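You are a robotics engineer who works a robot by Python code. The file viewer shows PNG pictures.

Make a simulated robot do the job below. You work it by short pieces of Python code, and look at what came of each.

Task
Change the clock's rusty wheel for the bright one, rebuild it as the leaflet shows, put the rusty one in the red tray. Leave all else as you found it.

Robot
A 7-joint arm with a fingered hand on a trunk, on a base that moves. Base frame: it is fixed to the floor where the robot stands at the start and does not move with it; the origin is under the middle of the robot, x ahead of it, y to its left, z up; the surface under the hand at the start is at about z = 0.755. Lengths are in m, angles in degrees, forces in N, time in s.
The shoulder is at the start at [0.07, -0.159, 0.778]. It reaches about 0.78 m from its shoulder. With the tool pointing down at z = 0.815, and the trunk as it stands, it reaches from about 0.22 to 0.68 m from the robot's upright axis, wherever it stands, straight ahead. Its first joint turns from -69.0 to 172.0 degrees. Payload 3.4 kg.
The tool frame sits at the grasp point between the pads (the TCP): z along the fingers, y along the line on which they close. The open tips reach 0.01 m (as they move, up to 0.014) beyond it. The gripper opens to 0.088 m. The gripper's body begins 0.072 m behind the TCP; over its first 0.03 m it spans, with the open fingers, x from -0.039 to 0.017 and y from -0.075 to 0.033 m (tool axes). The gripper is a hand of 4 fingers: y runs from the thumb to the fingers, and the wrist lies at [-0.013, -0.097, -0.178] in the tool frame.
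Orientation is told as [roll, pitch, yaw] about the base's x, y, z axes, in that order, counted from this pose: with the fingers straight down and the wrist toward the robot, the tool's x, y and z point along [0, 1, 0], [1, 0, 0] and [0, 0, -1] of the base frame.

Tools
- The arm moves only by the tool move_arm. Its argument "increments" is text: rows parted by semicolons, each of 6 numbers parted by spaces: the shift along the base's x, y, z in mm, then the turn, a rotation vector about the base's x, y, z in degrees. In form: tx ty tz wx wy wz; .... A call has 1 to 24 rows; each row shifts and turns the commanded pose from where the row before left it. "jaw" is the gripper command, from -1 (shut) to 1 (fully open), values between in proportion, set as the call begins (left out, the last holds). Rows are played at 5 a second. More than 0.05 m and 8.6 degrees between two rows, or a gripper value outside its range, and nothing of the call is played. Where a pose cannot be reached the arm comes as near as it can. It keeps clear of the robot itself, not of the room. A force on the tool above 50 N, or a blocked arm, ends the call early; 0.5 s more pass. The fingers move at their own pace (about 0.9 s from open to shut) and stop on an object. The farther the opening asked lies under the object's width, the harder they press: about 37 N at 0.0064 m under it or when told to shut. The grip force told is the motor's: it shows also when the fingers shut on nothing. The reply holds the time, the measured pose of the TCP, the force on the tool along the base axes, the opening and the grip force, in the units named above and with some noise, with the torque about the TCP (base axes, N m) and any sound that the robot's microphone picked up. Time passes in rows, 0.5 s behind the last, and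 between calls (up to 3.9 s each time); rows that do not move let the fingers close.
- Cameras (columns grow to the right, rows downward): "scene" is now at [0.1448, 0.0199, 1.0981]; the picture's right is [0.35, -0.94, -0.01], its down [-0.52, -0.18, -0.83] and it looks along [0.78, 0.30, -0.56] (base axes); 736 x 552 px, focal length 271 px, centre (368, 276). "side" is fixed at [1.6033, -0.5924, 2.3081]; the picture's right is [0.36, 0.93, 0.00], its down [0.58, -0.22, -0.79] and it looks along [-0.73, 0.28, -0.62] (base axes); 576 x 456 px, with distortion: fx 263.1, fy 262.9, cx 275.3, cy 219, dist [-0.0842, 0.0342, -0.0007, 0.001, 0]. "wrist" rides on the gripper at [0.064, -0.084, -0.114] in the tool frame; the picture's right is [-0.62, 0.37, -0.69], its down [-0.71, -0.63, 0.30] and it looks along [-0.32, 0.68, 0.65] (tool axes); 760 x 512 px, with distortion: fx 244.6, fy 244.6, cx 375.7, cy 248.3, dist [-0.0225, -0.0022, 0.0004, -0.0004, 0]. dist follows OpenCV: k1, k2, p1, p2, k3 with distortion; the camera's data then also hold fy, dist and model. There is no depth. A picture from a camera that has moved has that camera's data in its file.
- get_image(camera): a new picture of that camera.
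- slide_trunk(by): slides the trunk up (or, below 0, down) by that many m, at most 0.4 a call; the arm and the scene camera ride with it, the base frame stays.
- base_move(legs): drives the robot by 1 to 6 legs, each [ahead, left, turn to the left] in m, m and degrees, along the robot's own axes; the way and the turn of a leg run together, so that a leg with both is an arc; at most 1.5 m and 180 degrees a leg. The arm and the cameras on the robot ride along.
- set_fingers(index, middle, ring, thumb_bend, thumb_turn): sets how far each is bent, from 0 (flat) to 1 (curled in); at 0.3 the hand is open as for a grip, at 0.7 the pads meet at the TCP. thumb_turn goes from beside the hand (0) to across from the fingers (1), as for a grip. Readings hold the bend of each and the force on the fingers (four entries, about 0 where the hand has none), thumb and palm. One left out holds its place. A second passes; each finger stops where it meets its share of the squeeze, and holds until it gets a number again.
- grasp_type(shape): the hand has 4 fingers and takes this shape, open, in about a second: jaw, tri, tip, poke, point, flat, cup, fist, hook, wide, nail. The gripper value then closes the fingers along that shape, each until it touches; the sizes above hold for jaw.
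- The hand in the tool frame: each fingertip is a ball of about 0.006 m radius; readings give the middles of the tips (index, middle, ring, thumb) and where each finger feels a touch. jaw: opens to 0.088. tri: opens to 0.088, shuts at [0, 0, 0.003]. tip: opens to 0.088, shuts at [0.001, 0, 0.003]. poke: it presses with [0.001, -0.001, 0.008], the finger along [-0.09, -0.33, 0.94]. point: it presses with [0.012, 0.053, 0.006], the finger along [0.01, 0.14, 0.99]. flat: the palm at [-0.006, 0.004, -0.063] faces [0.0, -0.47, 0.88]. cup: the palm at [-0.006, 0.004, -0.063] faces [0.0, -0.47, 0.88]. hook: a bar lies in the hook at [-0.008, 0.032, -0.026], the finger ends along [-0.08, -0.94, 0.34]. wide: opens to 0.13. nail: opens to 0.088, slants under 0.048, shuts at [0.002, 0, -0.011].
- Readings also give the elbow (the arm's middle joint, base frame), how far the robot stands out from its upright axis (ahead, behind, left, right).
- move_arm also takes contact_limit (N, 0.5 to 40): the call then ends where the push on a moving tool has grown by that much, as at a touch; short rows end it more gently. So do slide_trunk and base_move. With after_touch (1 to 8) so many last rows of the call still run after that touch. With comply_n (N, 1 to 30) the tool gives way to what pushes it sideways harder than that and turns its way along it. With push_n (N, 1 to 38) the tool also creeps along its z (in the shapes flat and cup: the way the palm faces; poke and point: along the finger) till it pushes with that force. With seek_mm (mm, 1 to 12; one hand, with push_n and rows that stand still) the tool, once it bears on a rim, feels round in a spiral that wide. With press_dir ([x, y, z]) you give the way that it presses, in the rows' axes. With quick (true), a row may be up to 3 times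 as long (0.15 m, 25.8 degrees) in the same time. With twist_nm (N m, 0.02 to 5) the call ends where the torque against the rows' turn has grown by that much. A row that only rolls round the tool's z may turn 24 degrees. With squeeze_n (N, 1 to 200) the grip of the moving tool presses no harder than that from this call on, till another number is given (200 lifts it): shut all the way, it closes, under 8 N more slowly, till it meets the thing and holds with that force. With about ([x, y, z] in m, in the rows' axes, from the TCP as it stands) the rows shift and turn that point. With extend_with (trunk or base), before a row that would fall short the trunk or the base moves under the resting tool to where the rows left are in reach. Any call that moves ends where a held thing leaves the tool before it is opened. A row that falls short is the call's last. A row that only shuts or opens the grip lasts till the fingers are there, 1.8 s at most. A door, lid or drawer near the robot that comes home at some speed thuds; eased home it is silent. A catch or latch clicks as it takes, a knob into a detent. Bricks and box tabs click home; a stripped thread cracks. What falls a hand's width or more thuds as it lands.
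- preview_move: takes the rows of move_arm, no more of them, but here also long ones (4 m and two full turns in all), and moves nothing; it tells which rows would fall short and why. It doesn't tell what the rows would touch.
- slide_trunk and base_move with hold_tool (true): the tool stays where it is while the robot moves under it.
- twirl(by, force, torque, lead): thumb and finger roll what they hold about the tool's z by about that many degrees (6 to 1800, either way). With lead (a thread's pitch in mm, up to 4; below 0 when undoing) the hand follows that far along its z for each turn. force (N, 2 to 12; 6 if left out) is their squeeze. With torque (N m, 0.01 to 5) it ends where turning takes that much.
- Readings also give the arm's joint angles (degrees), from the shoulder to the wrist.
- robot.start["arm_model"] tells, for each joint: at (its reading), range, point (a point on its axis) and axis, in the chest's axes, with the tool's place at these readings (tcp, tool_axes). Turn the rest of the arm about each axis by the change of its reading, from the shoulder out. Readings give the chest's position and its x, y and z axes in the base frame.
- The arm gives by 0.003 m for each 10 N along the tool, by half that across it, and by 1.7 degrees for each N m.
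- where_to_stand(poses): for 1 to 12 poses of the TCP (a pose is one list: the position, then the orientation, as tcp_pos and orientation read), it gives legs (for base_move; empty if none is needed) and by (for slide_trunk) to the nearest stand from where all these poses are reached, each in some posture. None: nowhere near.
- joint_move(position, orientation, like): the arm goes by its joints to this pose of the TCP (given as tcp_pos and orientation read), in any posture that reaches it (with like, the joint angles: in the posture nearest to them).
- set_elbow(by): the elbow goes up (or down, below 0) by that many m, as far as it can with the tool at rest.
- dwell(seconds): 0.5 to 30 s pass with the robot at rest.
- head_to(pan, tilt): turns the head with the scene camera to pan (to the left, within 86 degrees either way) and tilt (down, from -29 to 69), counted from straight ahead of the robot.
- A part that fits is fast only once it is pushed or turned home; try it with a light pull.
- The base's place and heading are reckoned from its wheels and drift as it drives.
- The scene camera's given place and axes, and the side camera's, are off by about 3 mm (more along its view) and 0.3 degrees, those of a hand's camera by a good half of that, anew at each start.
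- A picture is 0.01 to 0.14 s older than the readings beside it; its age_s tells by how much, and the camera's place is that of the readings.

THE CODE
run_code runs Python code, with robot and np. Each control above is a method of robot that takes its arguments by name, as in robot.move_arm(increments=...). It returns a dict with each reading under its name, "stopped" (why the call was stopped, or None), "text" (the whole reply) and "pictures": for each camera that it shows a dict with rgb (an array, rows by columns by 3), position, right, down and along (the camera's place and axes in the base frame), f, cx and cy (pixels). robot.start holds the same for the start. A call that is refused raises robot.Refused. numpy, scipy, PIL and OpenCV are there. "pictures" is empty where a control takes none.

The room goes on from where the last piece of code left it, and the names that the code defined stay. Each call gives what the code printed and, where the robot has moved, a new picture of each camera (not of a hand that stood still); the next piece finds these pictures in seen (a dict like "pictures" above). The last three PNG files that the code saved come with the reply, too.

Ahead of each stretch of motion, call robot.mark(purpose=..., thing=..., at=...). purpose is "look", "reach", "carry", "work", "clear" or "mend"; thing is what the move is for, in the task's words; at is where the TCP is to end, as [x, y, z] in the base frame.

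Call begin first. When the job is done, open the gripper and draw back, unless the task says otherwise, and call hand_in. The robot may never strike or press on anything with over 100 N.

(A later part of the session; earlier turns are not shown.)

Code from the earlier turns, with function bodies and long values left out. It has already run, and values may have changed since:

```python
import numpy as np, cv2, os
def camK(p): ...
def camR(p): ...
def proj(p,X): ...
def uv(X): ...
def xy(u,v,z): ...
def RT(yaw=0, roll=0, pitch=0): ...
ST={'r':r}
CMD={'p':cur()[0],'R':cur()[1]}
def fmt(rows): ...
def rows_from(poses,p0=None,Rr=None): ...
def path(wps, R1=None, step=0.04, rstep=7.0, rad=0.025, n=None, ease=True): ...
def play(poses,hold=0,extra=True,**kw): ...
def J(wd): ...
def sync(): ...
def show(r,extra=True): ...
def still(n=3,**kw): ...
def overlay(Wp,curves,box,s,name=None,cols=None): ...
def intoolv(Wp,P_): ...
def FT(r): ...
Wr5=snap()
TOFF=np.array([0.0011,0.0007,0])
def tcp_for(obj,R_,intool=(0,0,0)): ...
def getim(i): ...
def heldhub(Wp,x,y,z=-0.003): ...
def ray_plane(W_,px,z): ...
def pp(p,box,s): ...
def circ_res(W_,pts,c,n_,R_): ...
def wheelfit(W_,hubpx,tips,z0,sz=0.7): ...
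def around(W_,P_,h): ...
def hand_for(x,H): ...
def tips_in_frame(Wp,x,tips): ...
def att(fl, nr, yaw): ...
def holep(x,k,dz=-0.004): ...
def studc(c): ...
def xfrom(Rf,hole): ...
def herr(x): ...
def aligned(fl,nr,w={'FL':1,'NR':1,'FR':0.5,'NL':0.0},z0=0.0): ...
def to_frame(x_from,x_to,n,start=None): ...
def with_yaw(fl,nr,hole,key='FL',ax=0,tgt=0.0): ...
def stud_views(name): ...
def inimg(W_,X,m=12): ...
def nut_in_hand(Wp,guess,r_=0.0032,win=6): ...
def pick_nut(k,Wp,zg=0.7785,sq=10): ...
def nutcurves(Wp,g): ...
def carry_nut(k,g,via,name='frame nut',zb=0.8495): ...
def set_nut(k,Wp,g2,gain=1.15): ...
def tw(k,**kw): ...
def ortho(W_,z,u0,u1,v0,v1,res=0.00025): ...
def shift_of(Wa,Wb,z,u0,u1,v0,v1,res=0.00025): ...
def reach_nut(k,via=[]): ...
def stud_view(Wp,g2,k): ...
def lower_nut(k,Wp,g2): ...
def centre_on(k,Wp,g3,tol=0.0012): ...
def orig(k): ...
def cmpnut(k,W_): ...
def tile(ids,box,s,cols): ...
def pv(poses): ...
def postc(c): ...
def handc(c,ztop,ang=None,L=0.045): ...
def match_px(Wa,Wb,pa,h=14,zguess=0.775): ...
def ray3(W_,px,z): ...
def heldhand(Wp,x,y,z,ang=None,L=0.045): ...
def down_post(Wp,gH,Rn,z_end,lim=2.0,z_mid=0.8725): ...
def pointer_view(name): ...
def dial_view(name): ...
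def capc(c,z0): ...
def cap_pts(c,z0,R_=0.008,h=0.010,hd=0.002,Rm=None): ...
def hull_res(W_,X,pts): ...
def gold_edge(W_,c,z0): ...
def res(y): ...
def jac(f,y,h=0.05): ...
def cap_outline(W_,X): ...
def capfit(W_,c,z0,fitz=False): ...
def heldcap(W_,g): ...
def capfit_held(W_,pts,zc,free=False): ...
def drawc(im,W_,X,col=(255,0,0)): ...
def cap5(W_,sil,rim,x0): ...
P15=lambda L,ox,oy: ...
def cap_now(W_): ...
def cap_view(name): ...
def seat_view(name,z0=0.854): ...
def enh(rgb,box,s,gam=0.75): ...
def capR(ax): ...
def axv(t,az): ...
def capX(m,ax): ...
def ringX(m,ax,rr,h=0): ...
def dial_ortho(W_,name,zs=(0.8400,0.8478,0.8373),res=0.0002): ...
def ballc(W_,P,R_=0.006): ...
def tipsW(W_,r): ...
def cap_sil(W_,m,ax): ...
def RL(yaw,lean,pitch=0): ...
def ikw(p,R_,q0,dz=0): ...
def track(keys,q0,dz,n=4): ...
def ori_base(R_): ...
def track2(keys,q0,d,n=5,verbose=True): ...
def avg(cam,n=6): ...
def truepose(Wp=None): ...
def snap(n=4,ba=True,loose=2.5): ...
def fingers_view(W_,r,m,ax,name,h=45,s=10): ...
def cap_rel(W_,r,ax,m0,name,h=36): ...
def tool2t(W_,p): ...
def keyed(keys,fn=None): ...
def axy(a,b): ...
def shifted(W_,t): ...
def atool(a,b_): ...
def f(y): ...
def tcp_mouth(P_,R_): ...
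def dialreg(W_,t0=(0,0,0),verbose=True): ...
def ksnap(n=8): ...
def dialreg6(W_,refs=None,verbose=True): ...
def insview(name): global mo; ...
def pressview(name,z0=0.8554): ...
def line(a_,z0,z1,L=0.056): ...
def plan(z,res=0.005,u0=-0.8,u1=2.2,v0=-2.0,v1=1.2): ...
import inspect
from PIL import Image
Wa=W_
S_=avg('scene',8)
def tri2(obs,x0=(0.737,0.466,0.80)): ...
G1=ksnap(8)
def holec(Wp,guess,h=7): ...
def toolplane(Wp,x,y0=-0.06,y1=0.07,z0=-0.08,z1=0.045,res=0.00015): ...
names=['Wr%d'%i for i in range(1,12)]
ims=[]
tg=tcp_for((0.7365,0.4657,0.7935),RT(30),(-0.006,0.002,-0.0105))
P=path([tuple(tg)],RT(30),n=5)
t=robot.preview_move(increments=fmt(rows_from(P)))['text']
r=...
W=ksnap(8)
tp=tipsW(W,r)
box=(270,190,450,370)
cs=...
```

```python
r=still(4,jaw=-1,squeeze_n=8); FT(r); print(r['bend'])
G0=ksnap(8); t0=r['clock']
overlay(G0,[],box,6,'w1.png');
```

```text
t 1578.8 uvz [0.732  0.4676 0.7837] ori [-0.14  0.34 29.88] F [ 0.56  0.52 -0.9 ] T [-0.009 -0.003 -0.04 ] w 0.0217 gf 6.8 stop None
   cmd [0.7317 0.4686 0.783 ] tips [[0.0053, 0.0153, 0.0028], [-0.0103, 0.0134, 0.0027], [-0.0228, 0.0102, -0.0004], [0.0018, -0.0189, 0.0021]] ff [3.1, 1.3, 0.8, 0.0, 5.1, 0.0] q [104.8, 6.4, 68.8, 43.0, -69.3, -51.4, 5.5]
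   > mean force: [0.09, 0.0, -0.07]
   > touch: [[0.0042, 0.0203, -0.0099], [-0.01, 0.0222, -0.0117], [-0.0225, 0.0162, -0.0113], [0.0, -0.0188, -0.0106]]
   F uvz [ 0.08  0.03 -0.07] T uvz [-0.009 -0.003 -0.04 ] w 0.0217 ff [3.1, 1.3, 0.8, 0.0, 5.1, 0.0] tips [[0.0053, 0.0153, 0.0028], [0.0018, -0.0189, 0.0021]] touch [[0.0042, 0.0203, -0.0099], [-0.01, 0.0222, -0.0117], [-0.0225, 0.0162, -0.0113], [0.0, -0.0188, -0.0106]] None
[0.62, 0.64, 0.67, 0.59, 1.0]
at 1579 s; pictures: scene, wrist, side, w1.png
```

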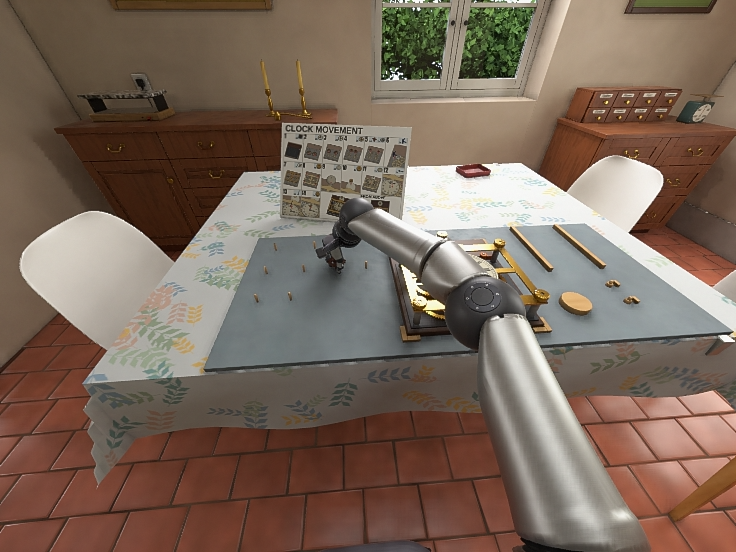

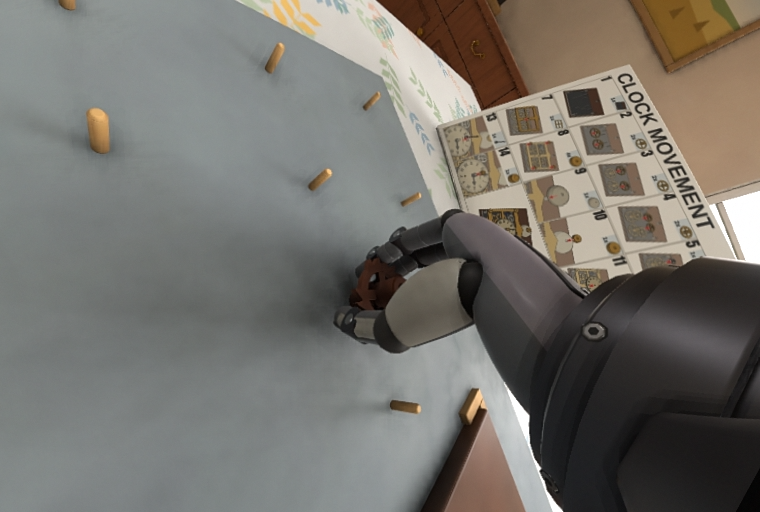

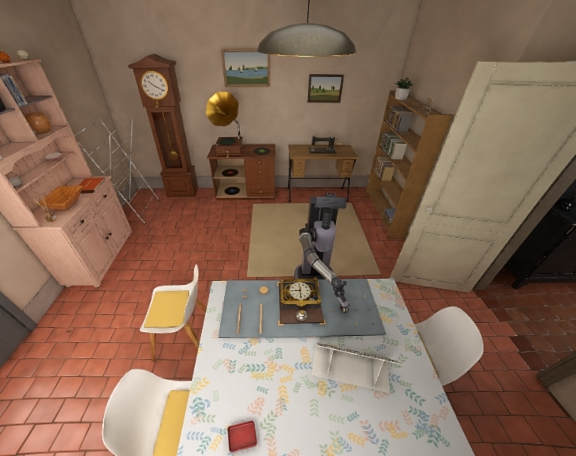

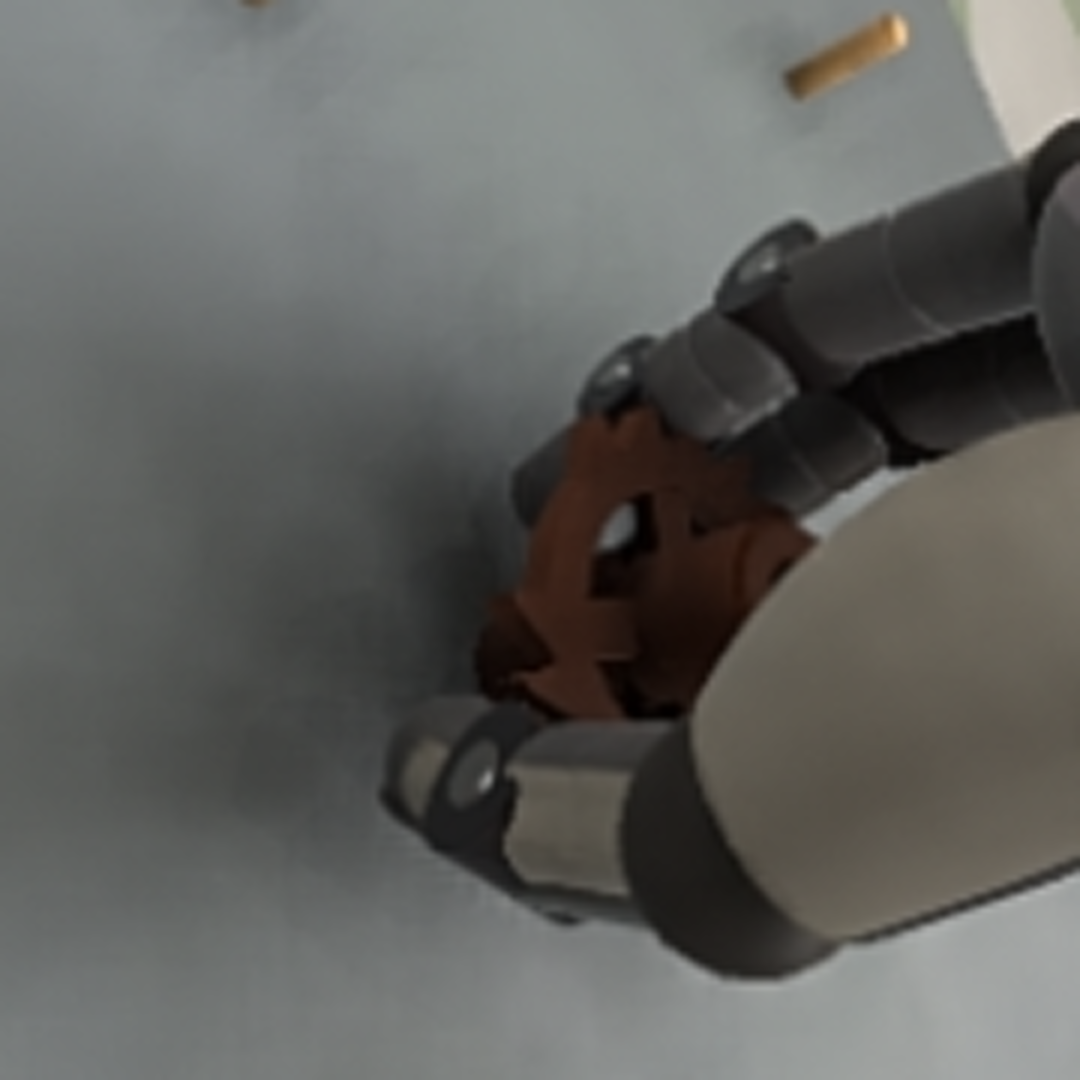

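```python
c0=uv(CMD['p'])
P0=[(xy(c0[0],c0[1],c0[2]+dz),CMD['R']) for dz in (0.005,0.014,0.026)]
sv=dict(CMD); CMD['p']=P0[-1][0]
P1=path([(c0[0],c0[1],0.86),(0.62,0.45,0.95)],RT(30),rad=0.05,n=9)
CMD.update(sv)
P=P0+P1
for p,R in P: print(np.round(uv(p),4))
t=robot.preview_move(increments=fmt(rows_from(P)))['text']; print(t[:300])
if t.startswith('every'):
    robot.mark(purpose='carry',thing='rusty wheel',at=list(P[-1][0]))
    r=play(P); FT(r); print(r['bend'],r['stands out'],uv(np.array(r['elbow'])))
    G1=ksnap(8); t1=r['clock']
    Image.fromarray(np.hstack([enh(G0['rgb'],box,5),enh(G1['rgb'],box,5)])).save('w1.png')
```

```text
[0.7317 0.4686 0.788 ]
[0.7317 0.4686 0.797 ]
[0.7317 0.4686 0.809 ]
[0.7317 0.4686 0.8214]
[0.7311 0.4685 0.8404]
[0.7216 0.4669 0.8619]
[0.7041 0.464  0.8816]
[0.6832 0.4605 0.8991]
[0.6626 0.4571 0.9156]
[0.6443 0.454  0.9304]
[0.6296 0.4516 0.9423]
[0.62 0.45 0.95]
every row is in reach
fingertips at the last pose, as now bent (base frame): [[0.747, 0.224, 0.946], [0.748, 0.209, 0.946], [0.747, 0.195, 0.949], [0.715, 0.214, 0.947]]
t 1581.8 uvz [0.62   0.4501 0.9496] ori [-0.07  0.27 29.88] F [ 0.05 -0.73 -0.3 ] T [-0.003  0.009  0.   ] w 0.0217 gf 8.1 stop None
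   cmd [0.62 0.45 0.95] tips [[0.0053, 0.0153, 0.0028], [-0.0078, 0.0116, 0.0027], [-0.0226, 0.0093, -0.0007], [0.0011, -0.0162, 0.0011]] ff [4.2, 1.8, 0.7, 0.1, 6.8, 0.0] q [129.3, 22.2, 73.0, 73.3, -68.1, -65.3, 21.2]
   > touch: [[0.0037, 0.0191, -0.0112], [-0.0093, 0.0217, -0.0118], [-0.0222, 0.0161, -0.0115], [0.0, -0.0194, -0.0137]]
   F uvz [ 0.05 -0.73 -0.3 ] T uvz [-0.003  0.009  0.   ] w 0.0217 ff [4.2, 1.8, 0.7, 0.1, 6.8, 0.0] tips [[0.0053, 0.0153, 0.0028], [0.0011, -0.0162, 0.0011]] touch [[0.0037, 0.0191, -0.0112], [-0.0093, 0.0217, -0.0118], [-0.0222, 0.0161, -0.0115], [0.0, -0.0194, -0.0137]] None
[0.63, 0.65, 0.69, 0.58, 1.0] [0.619, 0.247, 0.262, 0.314] [0.3351 0.1944 1.0607]
at 1582 s; pictures: scene, wrist, side, w1.png
```

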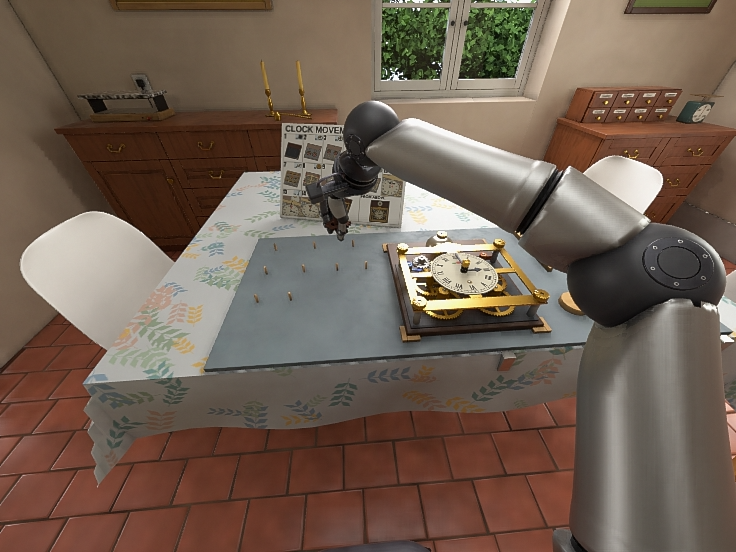

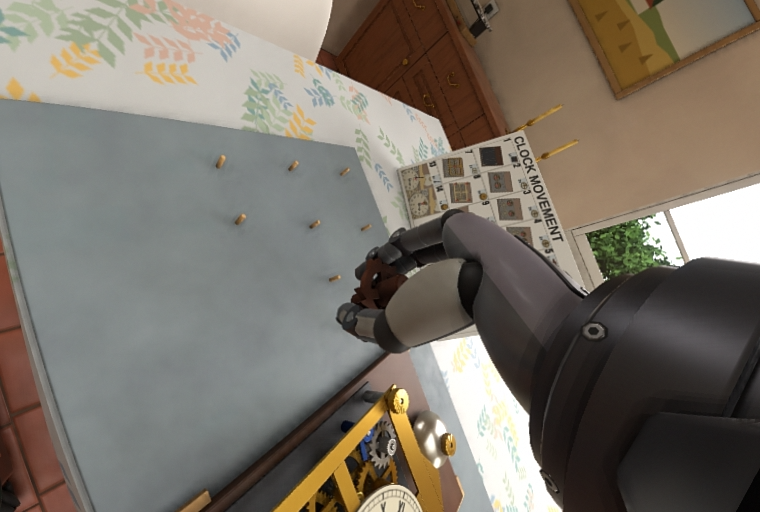

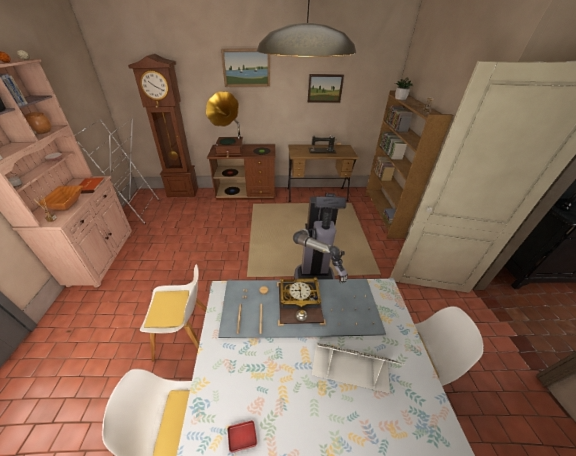

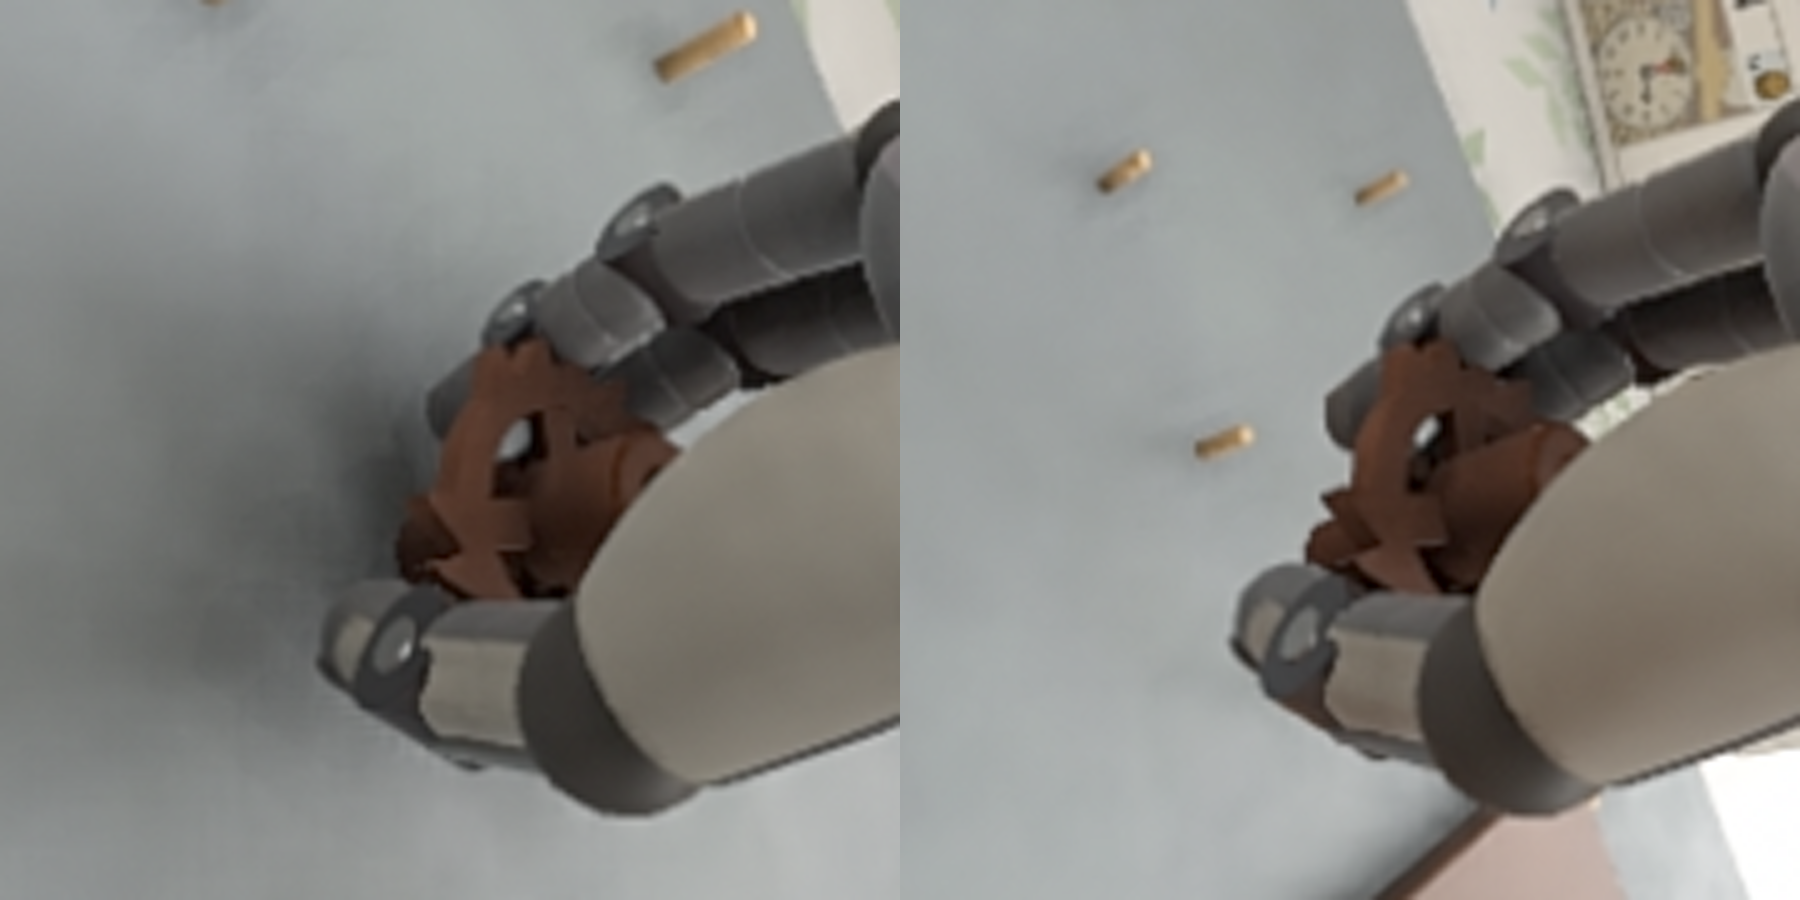

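```python
S1=avg('scene',10); SD2=avg('side',10)
Image.fromarray(enh(S1['rgb'],(380,215,570,350),8,0.9)).save('w1.png')
Image.fromarray(enh(S1['rgb'],(440,60,736,300),5,0.7)).save('w2.png')
Image.fromarray(enh(SD2['rgb'],(0,180,290,456),5,0.8)).save('w3.png')
G2=ksnap(6); print(holec if 0 else '', np.abs(G2['rgb'][250:320,340:410].astype(float)-G1['rgb'][250:320,340:410]).mean())
```

```text
0.48387755102040814
at 1582 s; pictures: w1.png, w2.png, w3.png
```

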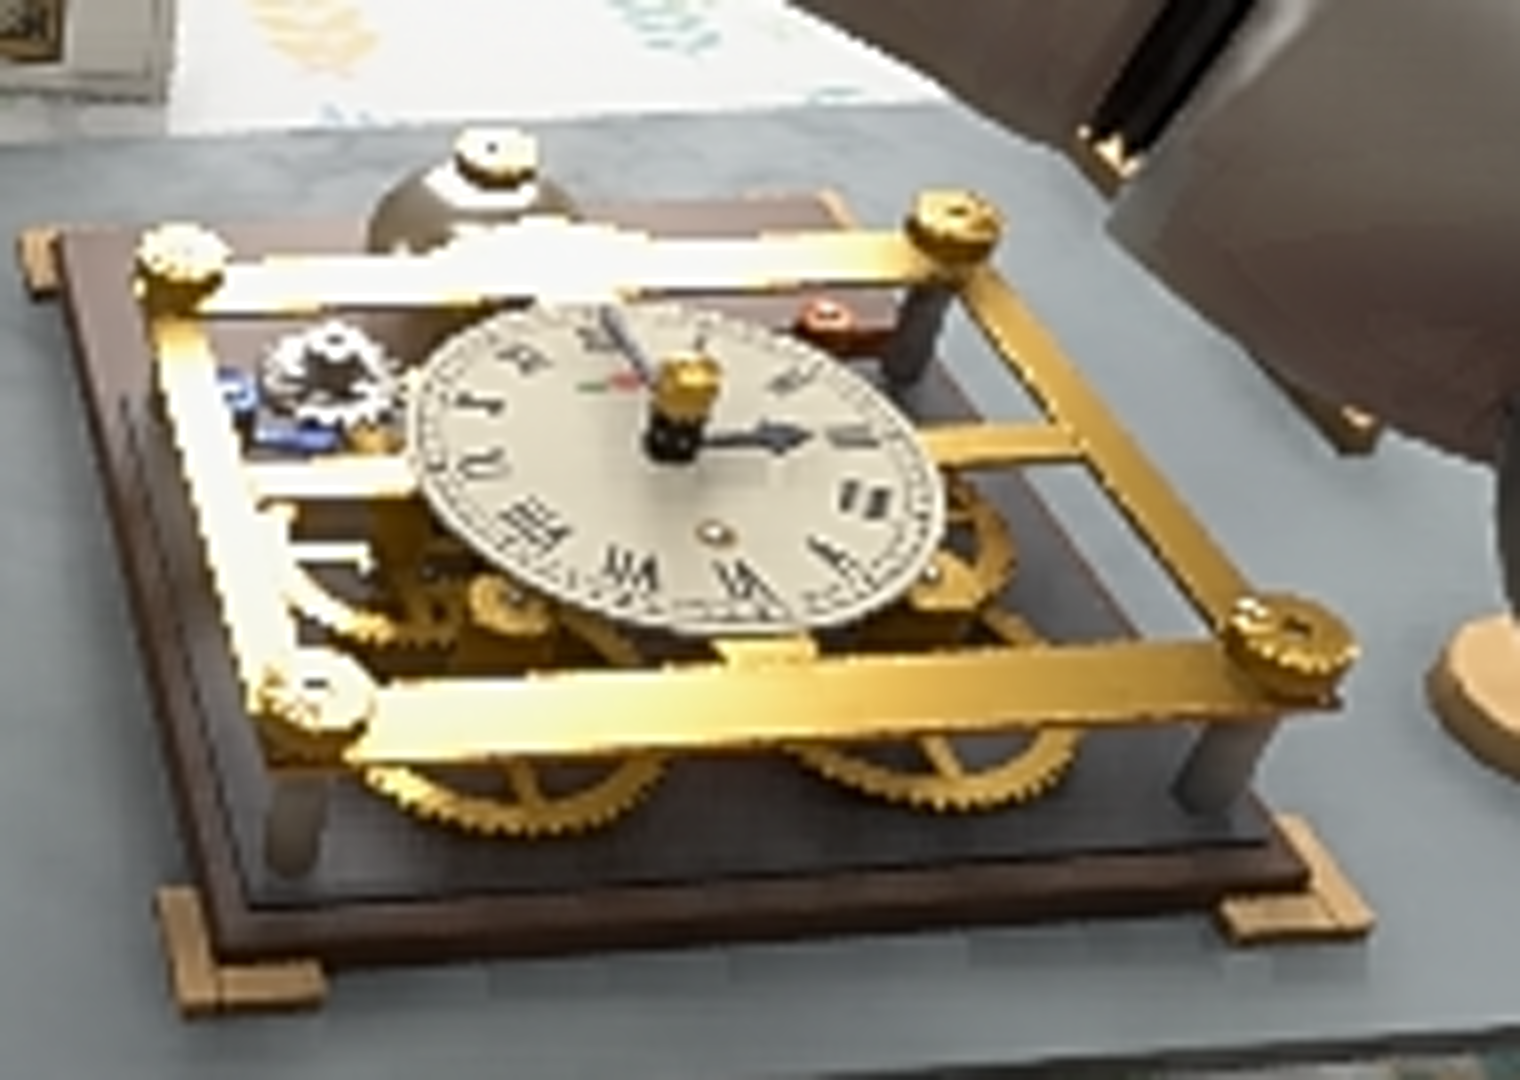

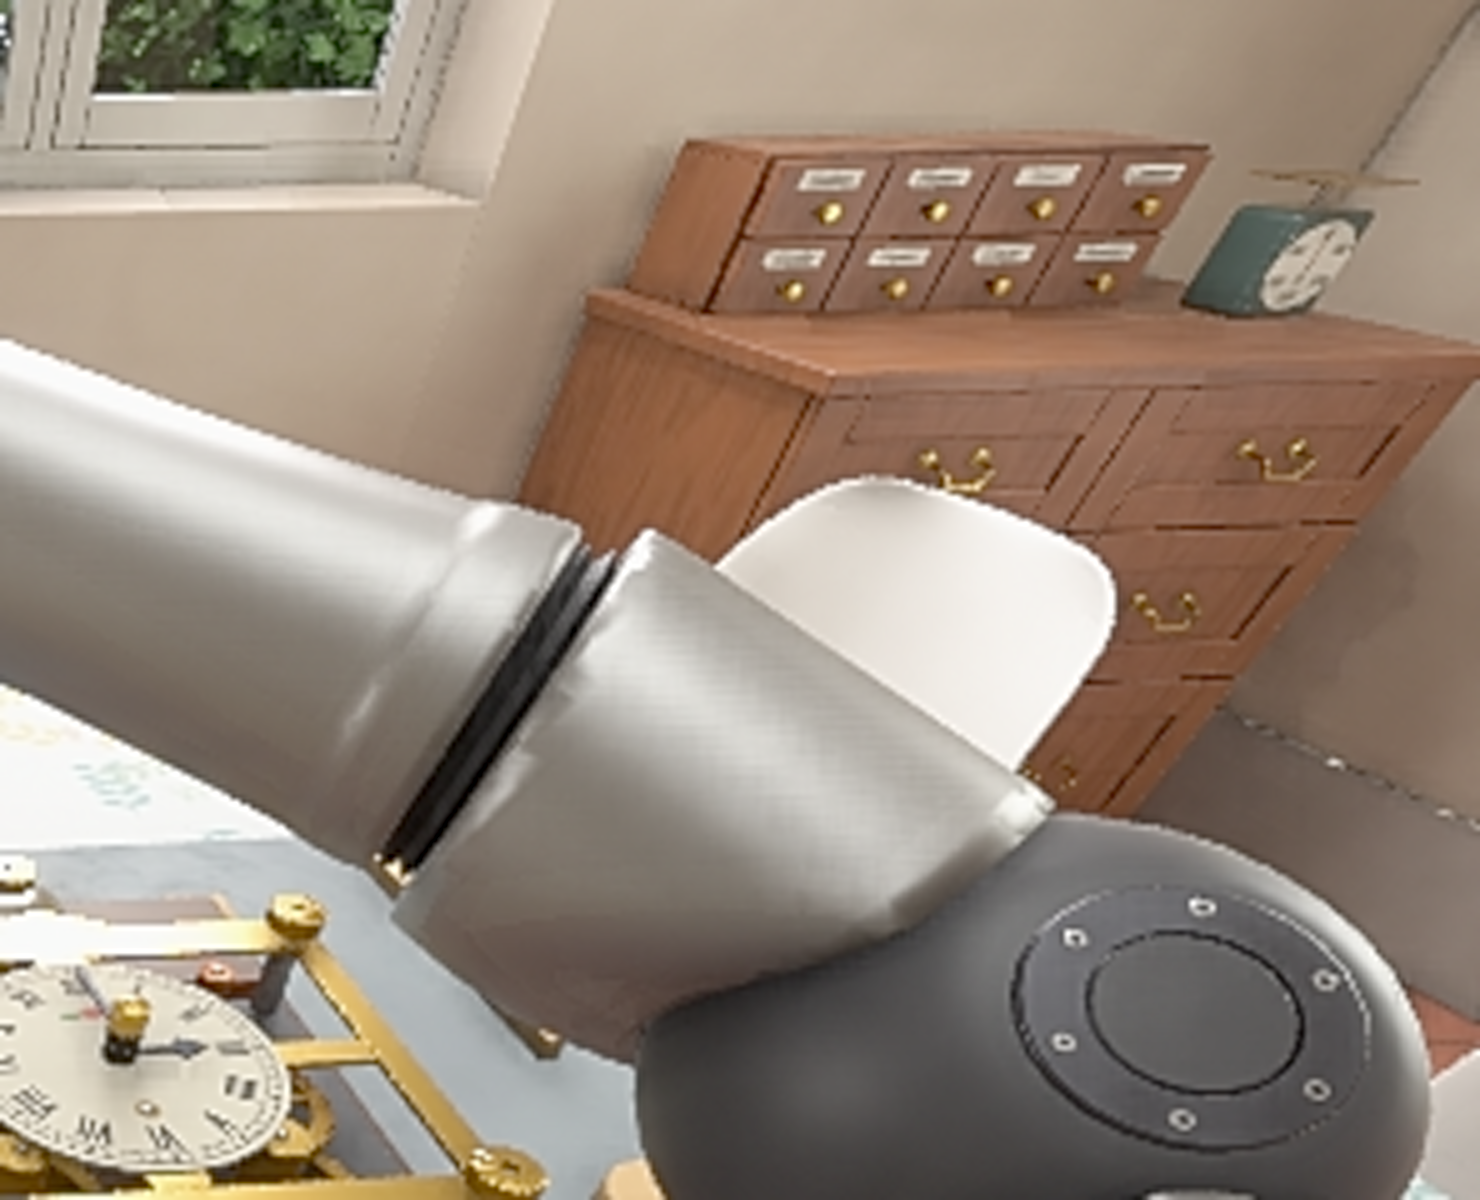

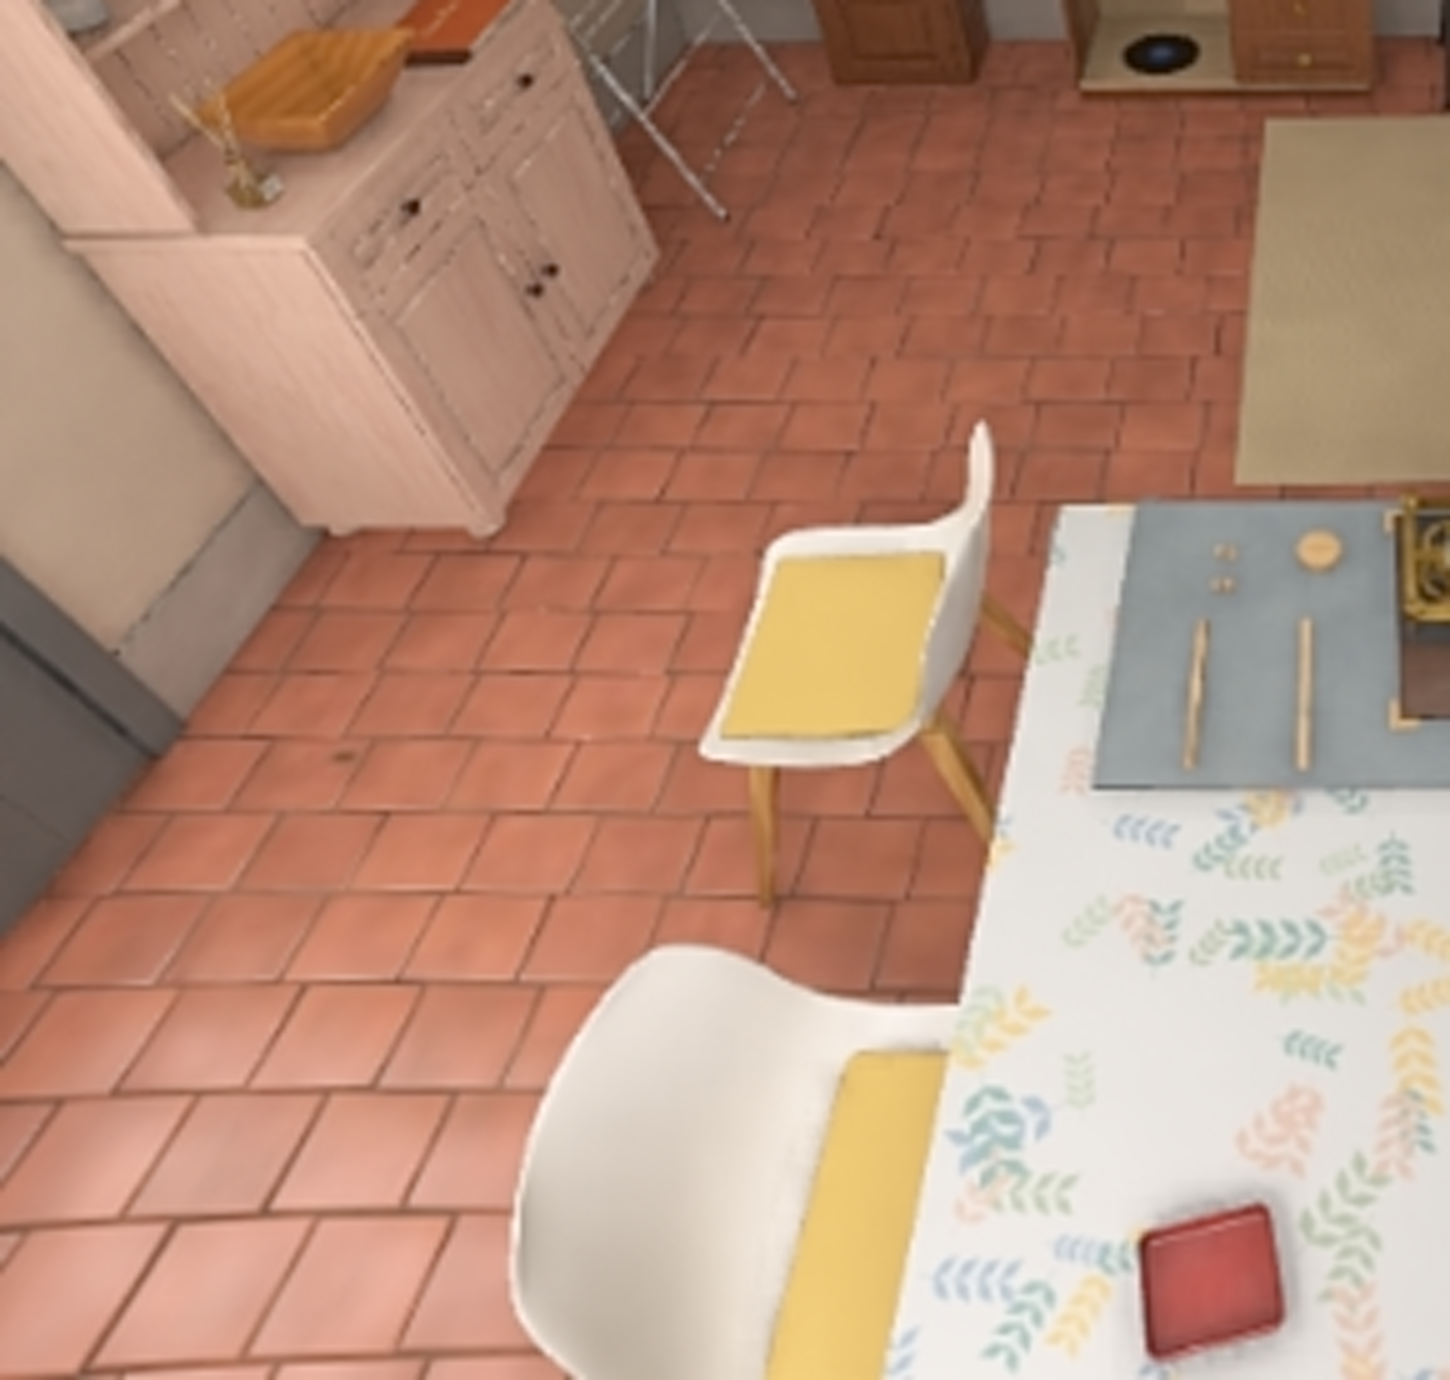

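```python
def rayd(W_,px):
    K,d=camK(W_); x=cv2.undistortPoints(np.array([[px]],float),K,np.array(d,float)).ravel()
    return uv(np.array(W_['position'])),uv(camR(W_).T@np.r_[x,1])
def hit(W_,px,z=None,u=None,v=None):
    c,d=rayd(W_,px); k,val=(2,z) if z is not None else (0,u) if u is not None else (1,v)
    return c+d*(val-c[k])/d[k]
Image.fromarray(enh(S_['rgb'],(440,60,736,300),5,0.7)).save('w1.png')
Image.fromarray(enh(S_['rgb'],(0,60,420,300),4,0.7)).save('w2.png')
b3=(0,180,290,456)
for nme,p,z in [('dresser near foot',(485,535),0),('dresser far',(655,270),0.05),('dresser top corner',(303,240),0.85),('wall',(190,725),0),('wall2',(0,935),0),('chair1 leg',(767,905),0),('chair1 seat a',(700,752),0.45),('chair1 seat b',(770,540),0.45),('chair1 back top',(982,422),0.82),('chair2 back',(512,1230),0.82),('chair2 back b',(660,948),0.78),('chair2 back c',(555,1375),0.78),('table nr',(1060,507),0.762),('table r',(887,1378),0.762),('tray a',(1140,1235),0.78),('tray b',(1272,1203),0.78),('tray c',(1287,1330),0.78),('tray d',(1150,1362),0.78),('rug',(1237,483),0),('rug2',(1267,120),0),('rack',(725,218),0)]:
    print(nme,np.round(hit(SD2,pp(p,b3,5),z),3))
```

```text
dresser near foot [-0.059 -1.945  0.   ]
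dresser far [-0.885 -1.878  0.05 ]
dresser top corner [-0.057 -1.912  0.85 ]
wall [ 0.393 -2.303  0.   ]
wall2 [ 0.766 -2.35   0.   ]
chair1 leg [ 0.731 -1.049  0.   ]
chair1 seat a [ 0.694 -1.025  0.45 ]
chair1 seat b [ 0.297 -1.047  0.45 ]
chair1 back top [ 0.36  -0.587  0.82 ]
chair2 back [ 1.377 -0.825  0.82 ]
chair2 back b [ 1.11  -0.806  0.78 ]
chair2 back c [ 1.472 -0.754  0.78 ]
table nr [ 0.477 -0.458  0.762]
table r [ 1.477 -0.459  0.762]
tray a [ 1.377 -0.238  0.78 ]
tray b [ 1.353 -0.112  0.78 ]
tray c [ 1.452 -0.095  0.78 ]
tray d [ 1.472 -0.219  0.78 ]
rug [-0.194 -0.288  0.   ]
rug2 [-1.609 -0.282  0.   ]
rack [-1.164 -1.805  0.   ]
at 1582 s; pictures: w1.png, w2.png
```

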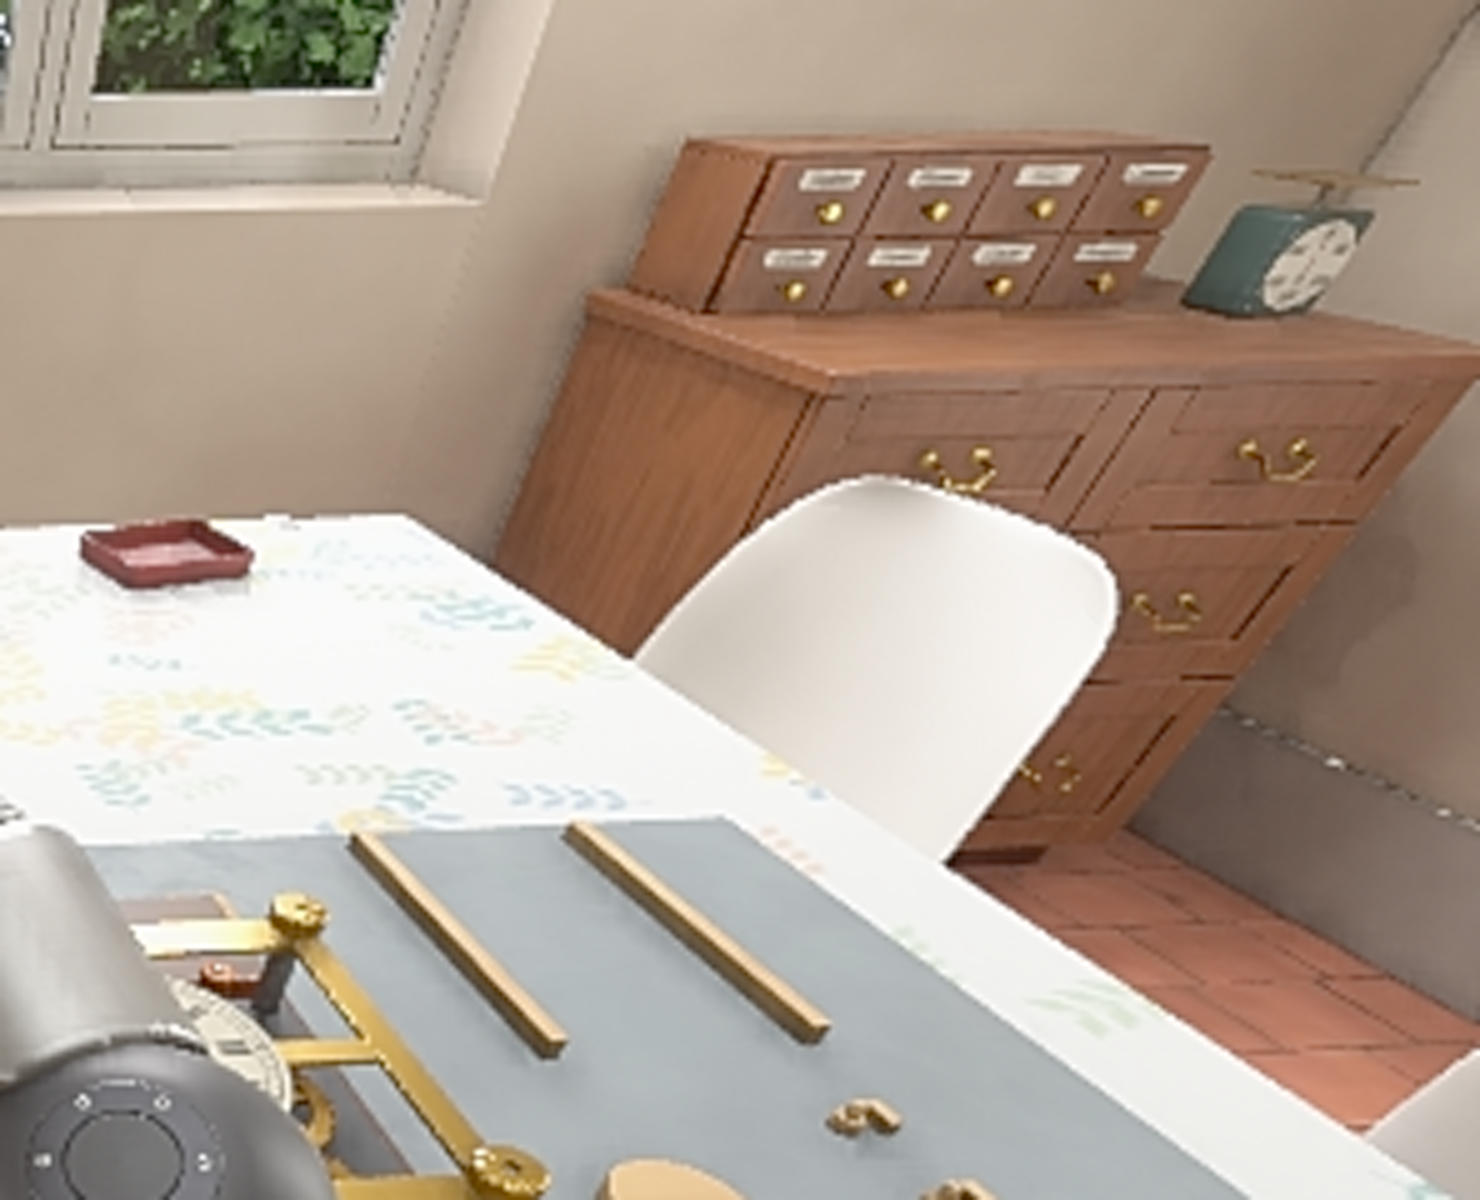

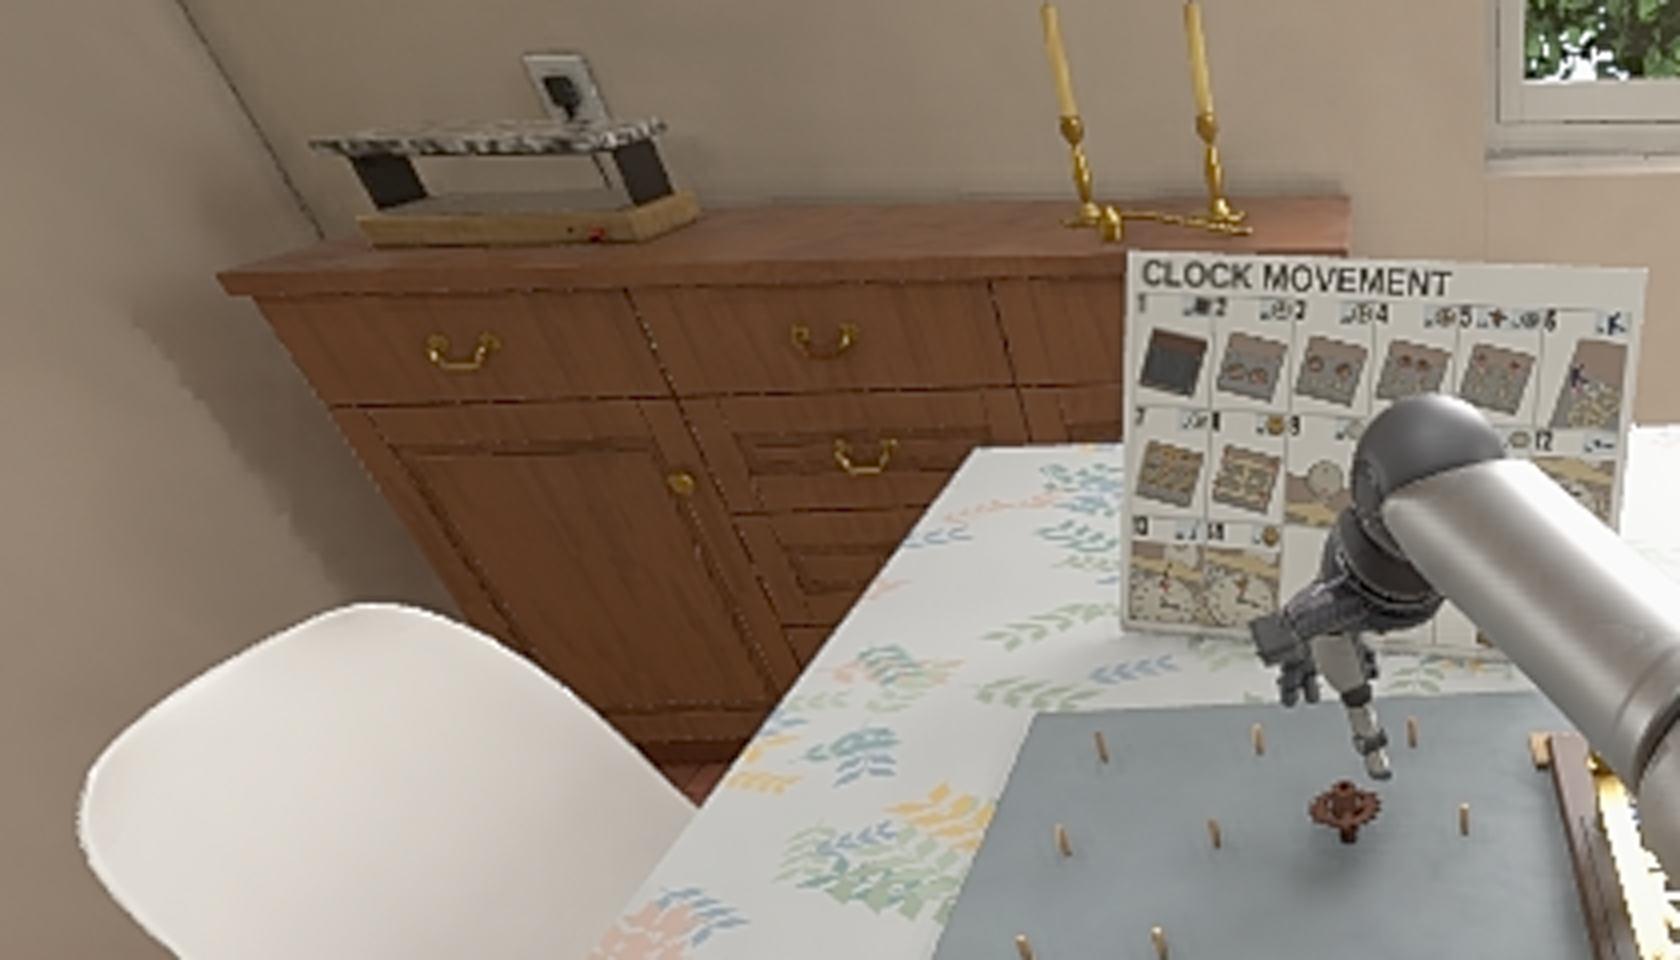

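```python
b1=(440,60,736,300); b2=(0,60,420,300)
for nme,p,z in [('chest plinth r',(1040,863),0),('wall-floor',(1130,830),0),('wall-floor2',(1480,1020),0),('table far right',(405,515),0.762),('tray near',(135,588),0.762),('tray right',(245,577),0.762)]:
    print(nme,np.round(hit(S_,pp(p,b1,5),z),3))
ub=hit(S_,pp((1040,863),b1,5),0)[0]
for du in (0,-0.03,-0.06):
    a=hit(S_,pp((830,375),b1,5),u=ub+du); print('chest top fl',a,'back',hit(S_,pp((590,290),b1,5),z=a[2]),'fr',hit(S_,pp((1480,345),b1,5),z=a[2]))
print('left sideboard plinth',hit(S_,pp((700,762),b2,4),0),'table far left',hit(S_,pp((975,448),b2,4),0.762))
ul=hit(S_,pp((700,762),b2,4),0)[0]
a=hit(S_,pp((218,274),b2,4),u=ul-0.04); print(a,hit(S_,pp((1350,197),b2,4),z=a[2]))
print('chair2 top',hit(S_,pp((880,477),b1,5),v=-0.81),hit(S_,pp((1112,580),b1,5),v=-0.80))
print(ST['r']['robot x, y, heading'], uv(np.array(list(ST['r']['robot x, y, heading'][:2])+[0])))
```

```text
chest plinth r [ 2.028 -2.12   0.   ]
wall-floor [ 2.122 -2.376  0.   ]
wall-floor2 [ 1.564 -2.381  0.   ]
table far right [ 1.558 -0.461  0.762]
tray near [ 1.378 -0.115  0.762]
tray right [ 1.398 -0.226  0.762]
chest top fl [ 2.0277 -1.2798  0.7743] back [ 2.5975 -1.3121  0.7743] fr [ 2.1227 -2.3208  0.7743]
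chest top fl [ 1.9977 -1.2521  0.7814] back [ 2.5582 -1.2839  0.7814] fr [ 2.0912 -2.2761  0.7814]
chest top fl [ 1.9677 -1.2244  0.7885] back [ 2.5189 -1.2556  0.7885] fr [ 2.0596 -2.2314  0.7885]
left sideboard plinth [2.0492 1.8016 0.    ] table far left [1.5285 0.9137 0.762 ]
[2.0092 2.0509 0.8672] [2.5208 0.4768 0.8672]
chair2 top [ 1.4109 -0.81    0.8332] [ 1.1606 -0.8     0.8286]
[0.1899, 0.3854, -19.1] [0.0481 0.4269 0.    ]
at 1582 s; pictures: none, as the robot has not moved
```

```python
import types
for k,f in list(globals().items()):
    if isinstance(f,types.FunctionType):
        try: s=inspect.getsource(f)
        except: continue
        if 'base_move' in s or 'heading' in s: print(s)
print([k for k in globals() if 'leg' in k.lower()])
print(robot.start['text'])
Image.fromarray(enh(SD2['rgb'],(270,180,380,300),10,0.6)).save('w1.png')
Image.fromarray(enh(robot.start['pictures']['side']['rgb'],(220,180,330,300),10,0.6)).save('w2.png')
```

```text
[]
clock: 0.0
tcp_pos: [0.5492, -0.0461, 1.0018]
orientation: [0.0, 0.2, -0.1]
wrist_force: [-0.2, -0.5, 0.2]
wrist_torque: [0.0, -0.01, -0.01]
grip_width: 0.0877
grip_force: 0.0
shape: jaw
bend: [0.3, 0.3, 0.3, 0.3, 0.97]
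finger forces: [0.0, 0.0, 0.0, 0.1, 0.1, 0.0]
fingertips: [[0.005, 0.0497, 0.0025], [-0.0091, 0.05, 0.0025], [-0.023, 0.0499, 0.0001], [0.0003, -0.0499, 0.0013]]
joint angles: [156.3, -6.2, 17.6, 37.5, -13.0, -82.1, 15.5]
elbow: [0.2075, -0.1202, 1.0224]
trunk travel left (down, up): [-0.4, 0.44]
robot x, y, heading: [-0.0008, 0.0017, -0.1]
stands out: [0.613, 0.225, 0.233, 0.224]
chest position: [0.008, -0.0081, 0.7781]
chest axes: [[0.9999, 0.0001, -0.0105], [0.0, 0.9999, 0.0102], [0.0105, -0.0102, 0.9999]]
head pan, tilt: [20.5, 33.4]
at 1582 s; pictures: w1.png, w2.png
```

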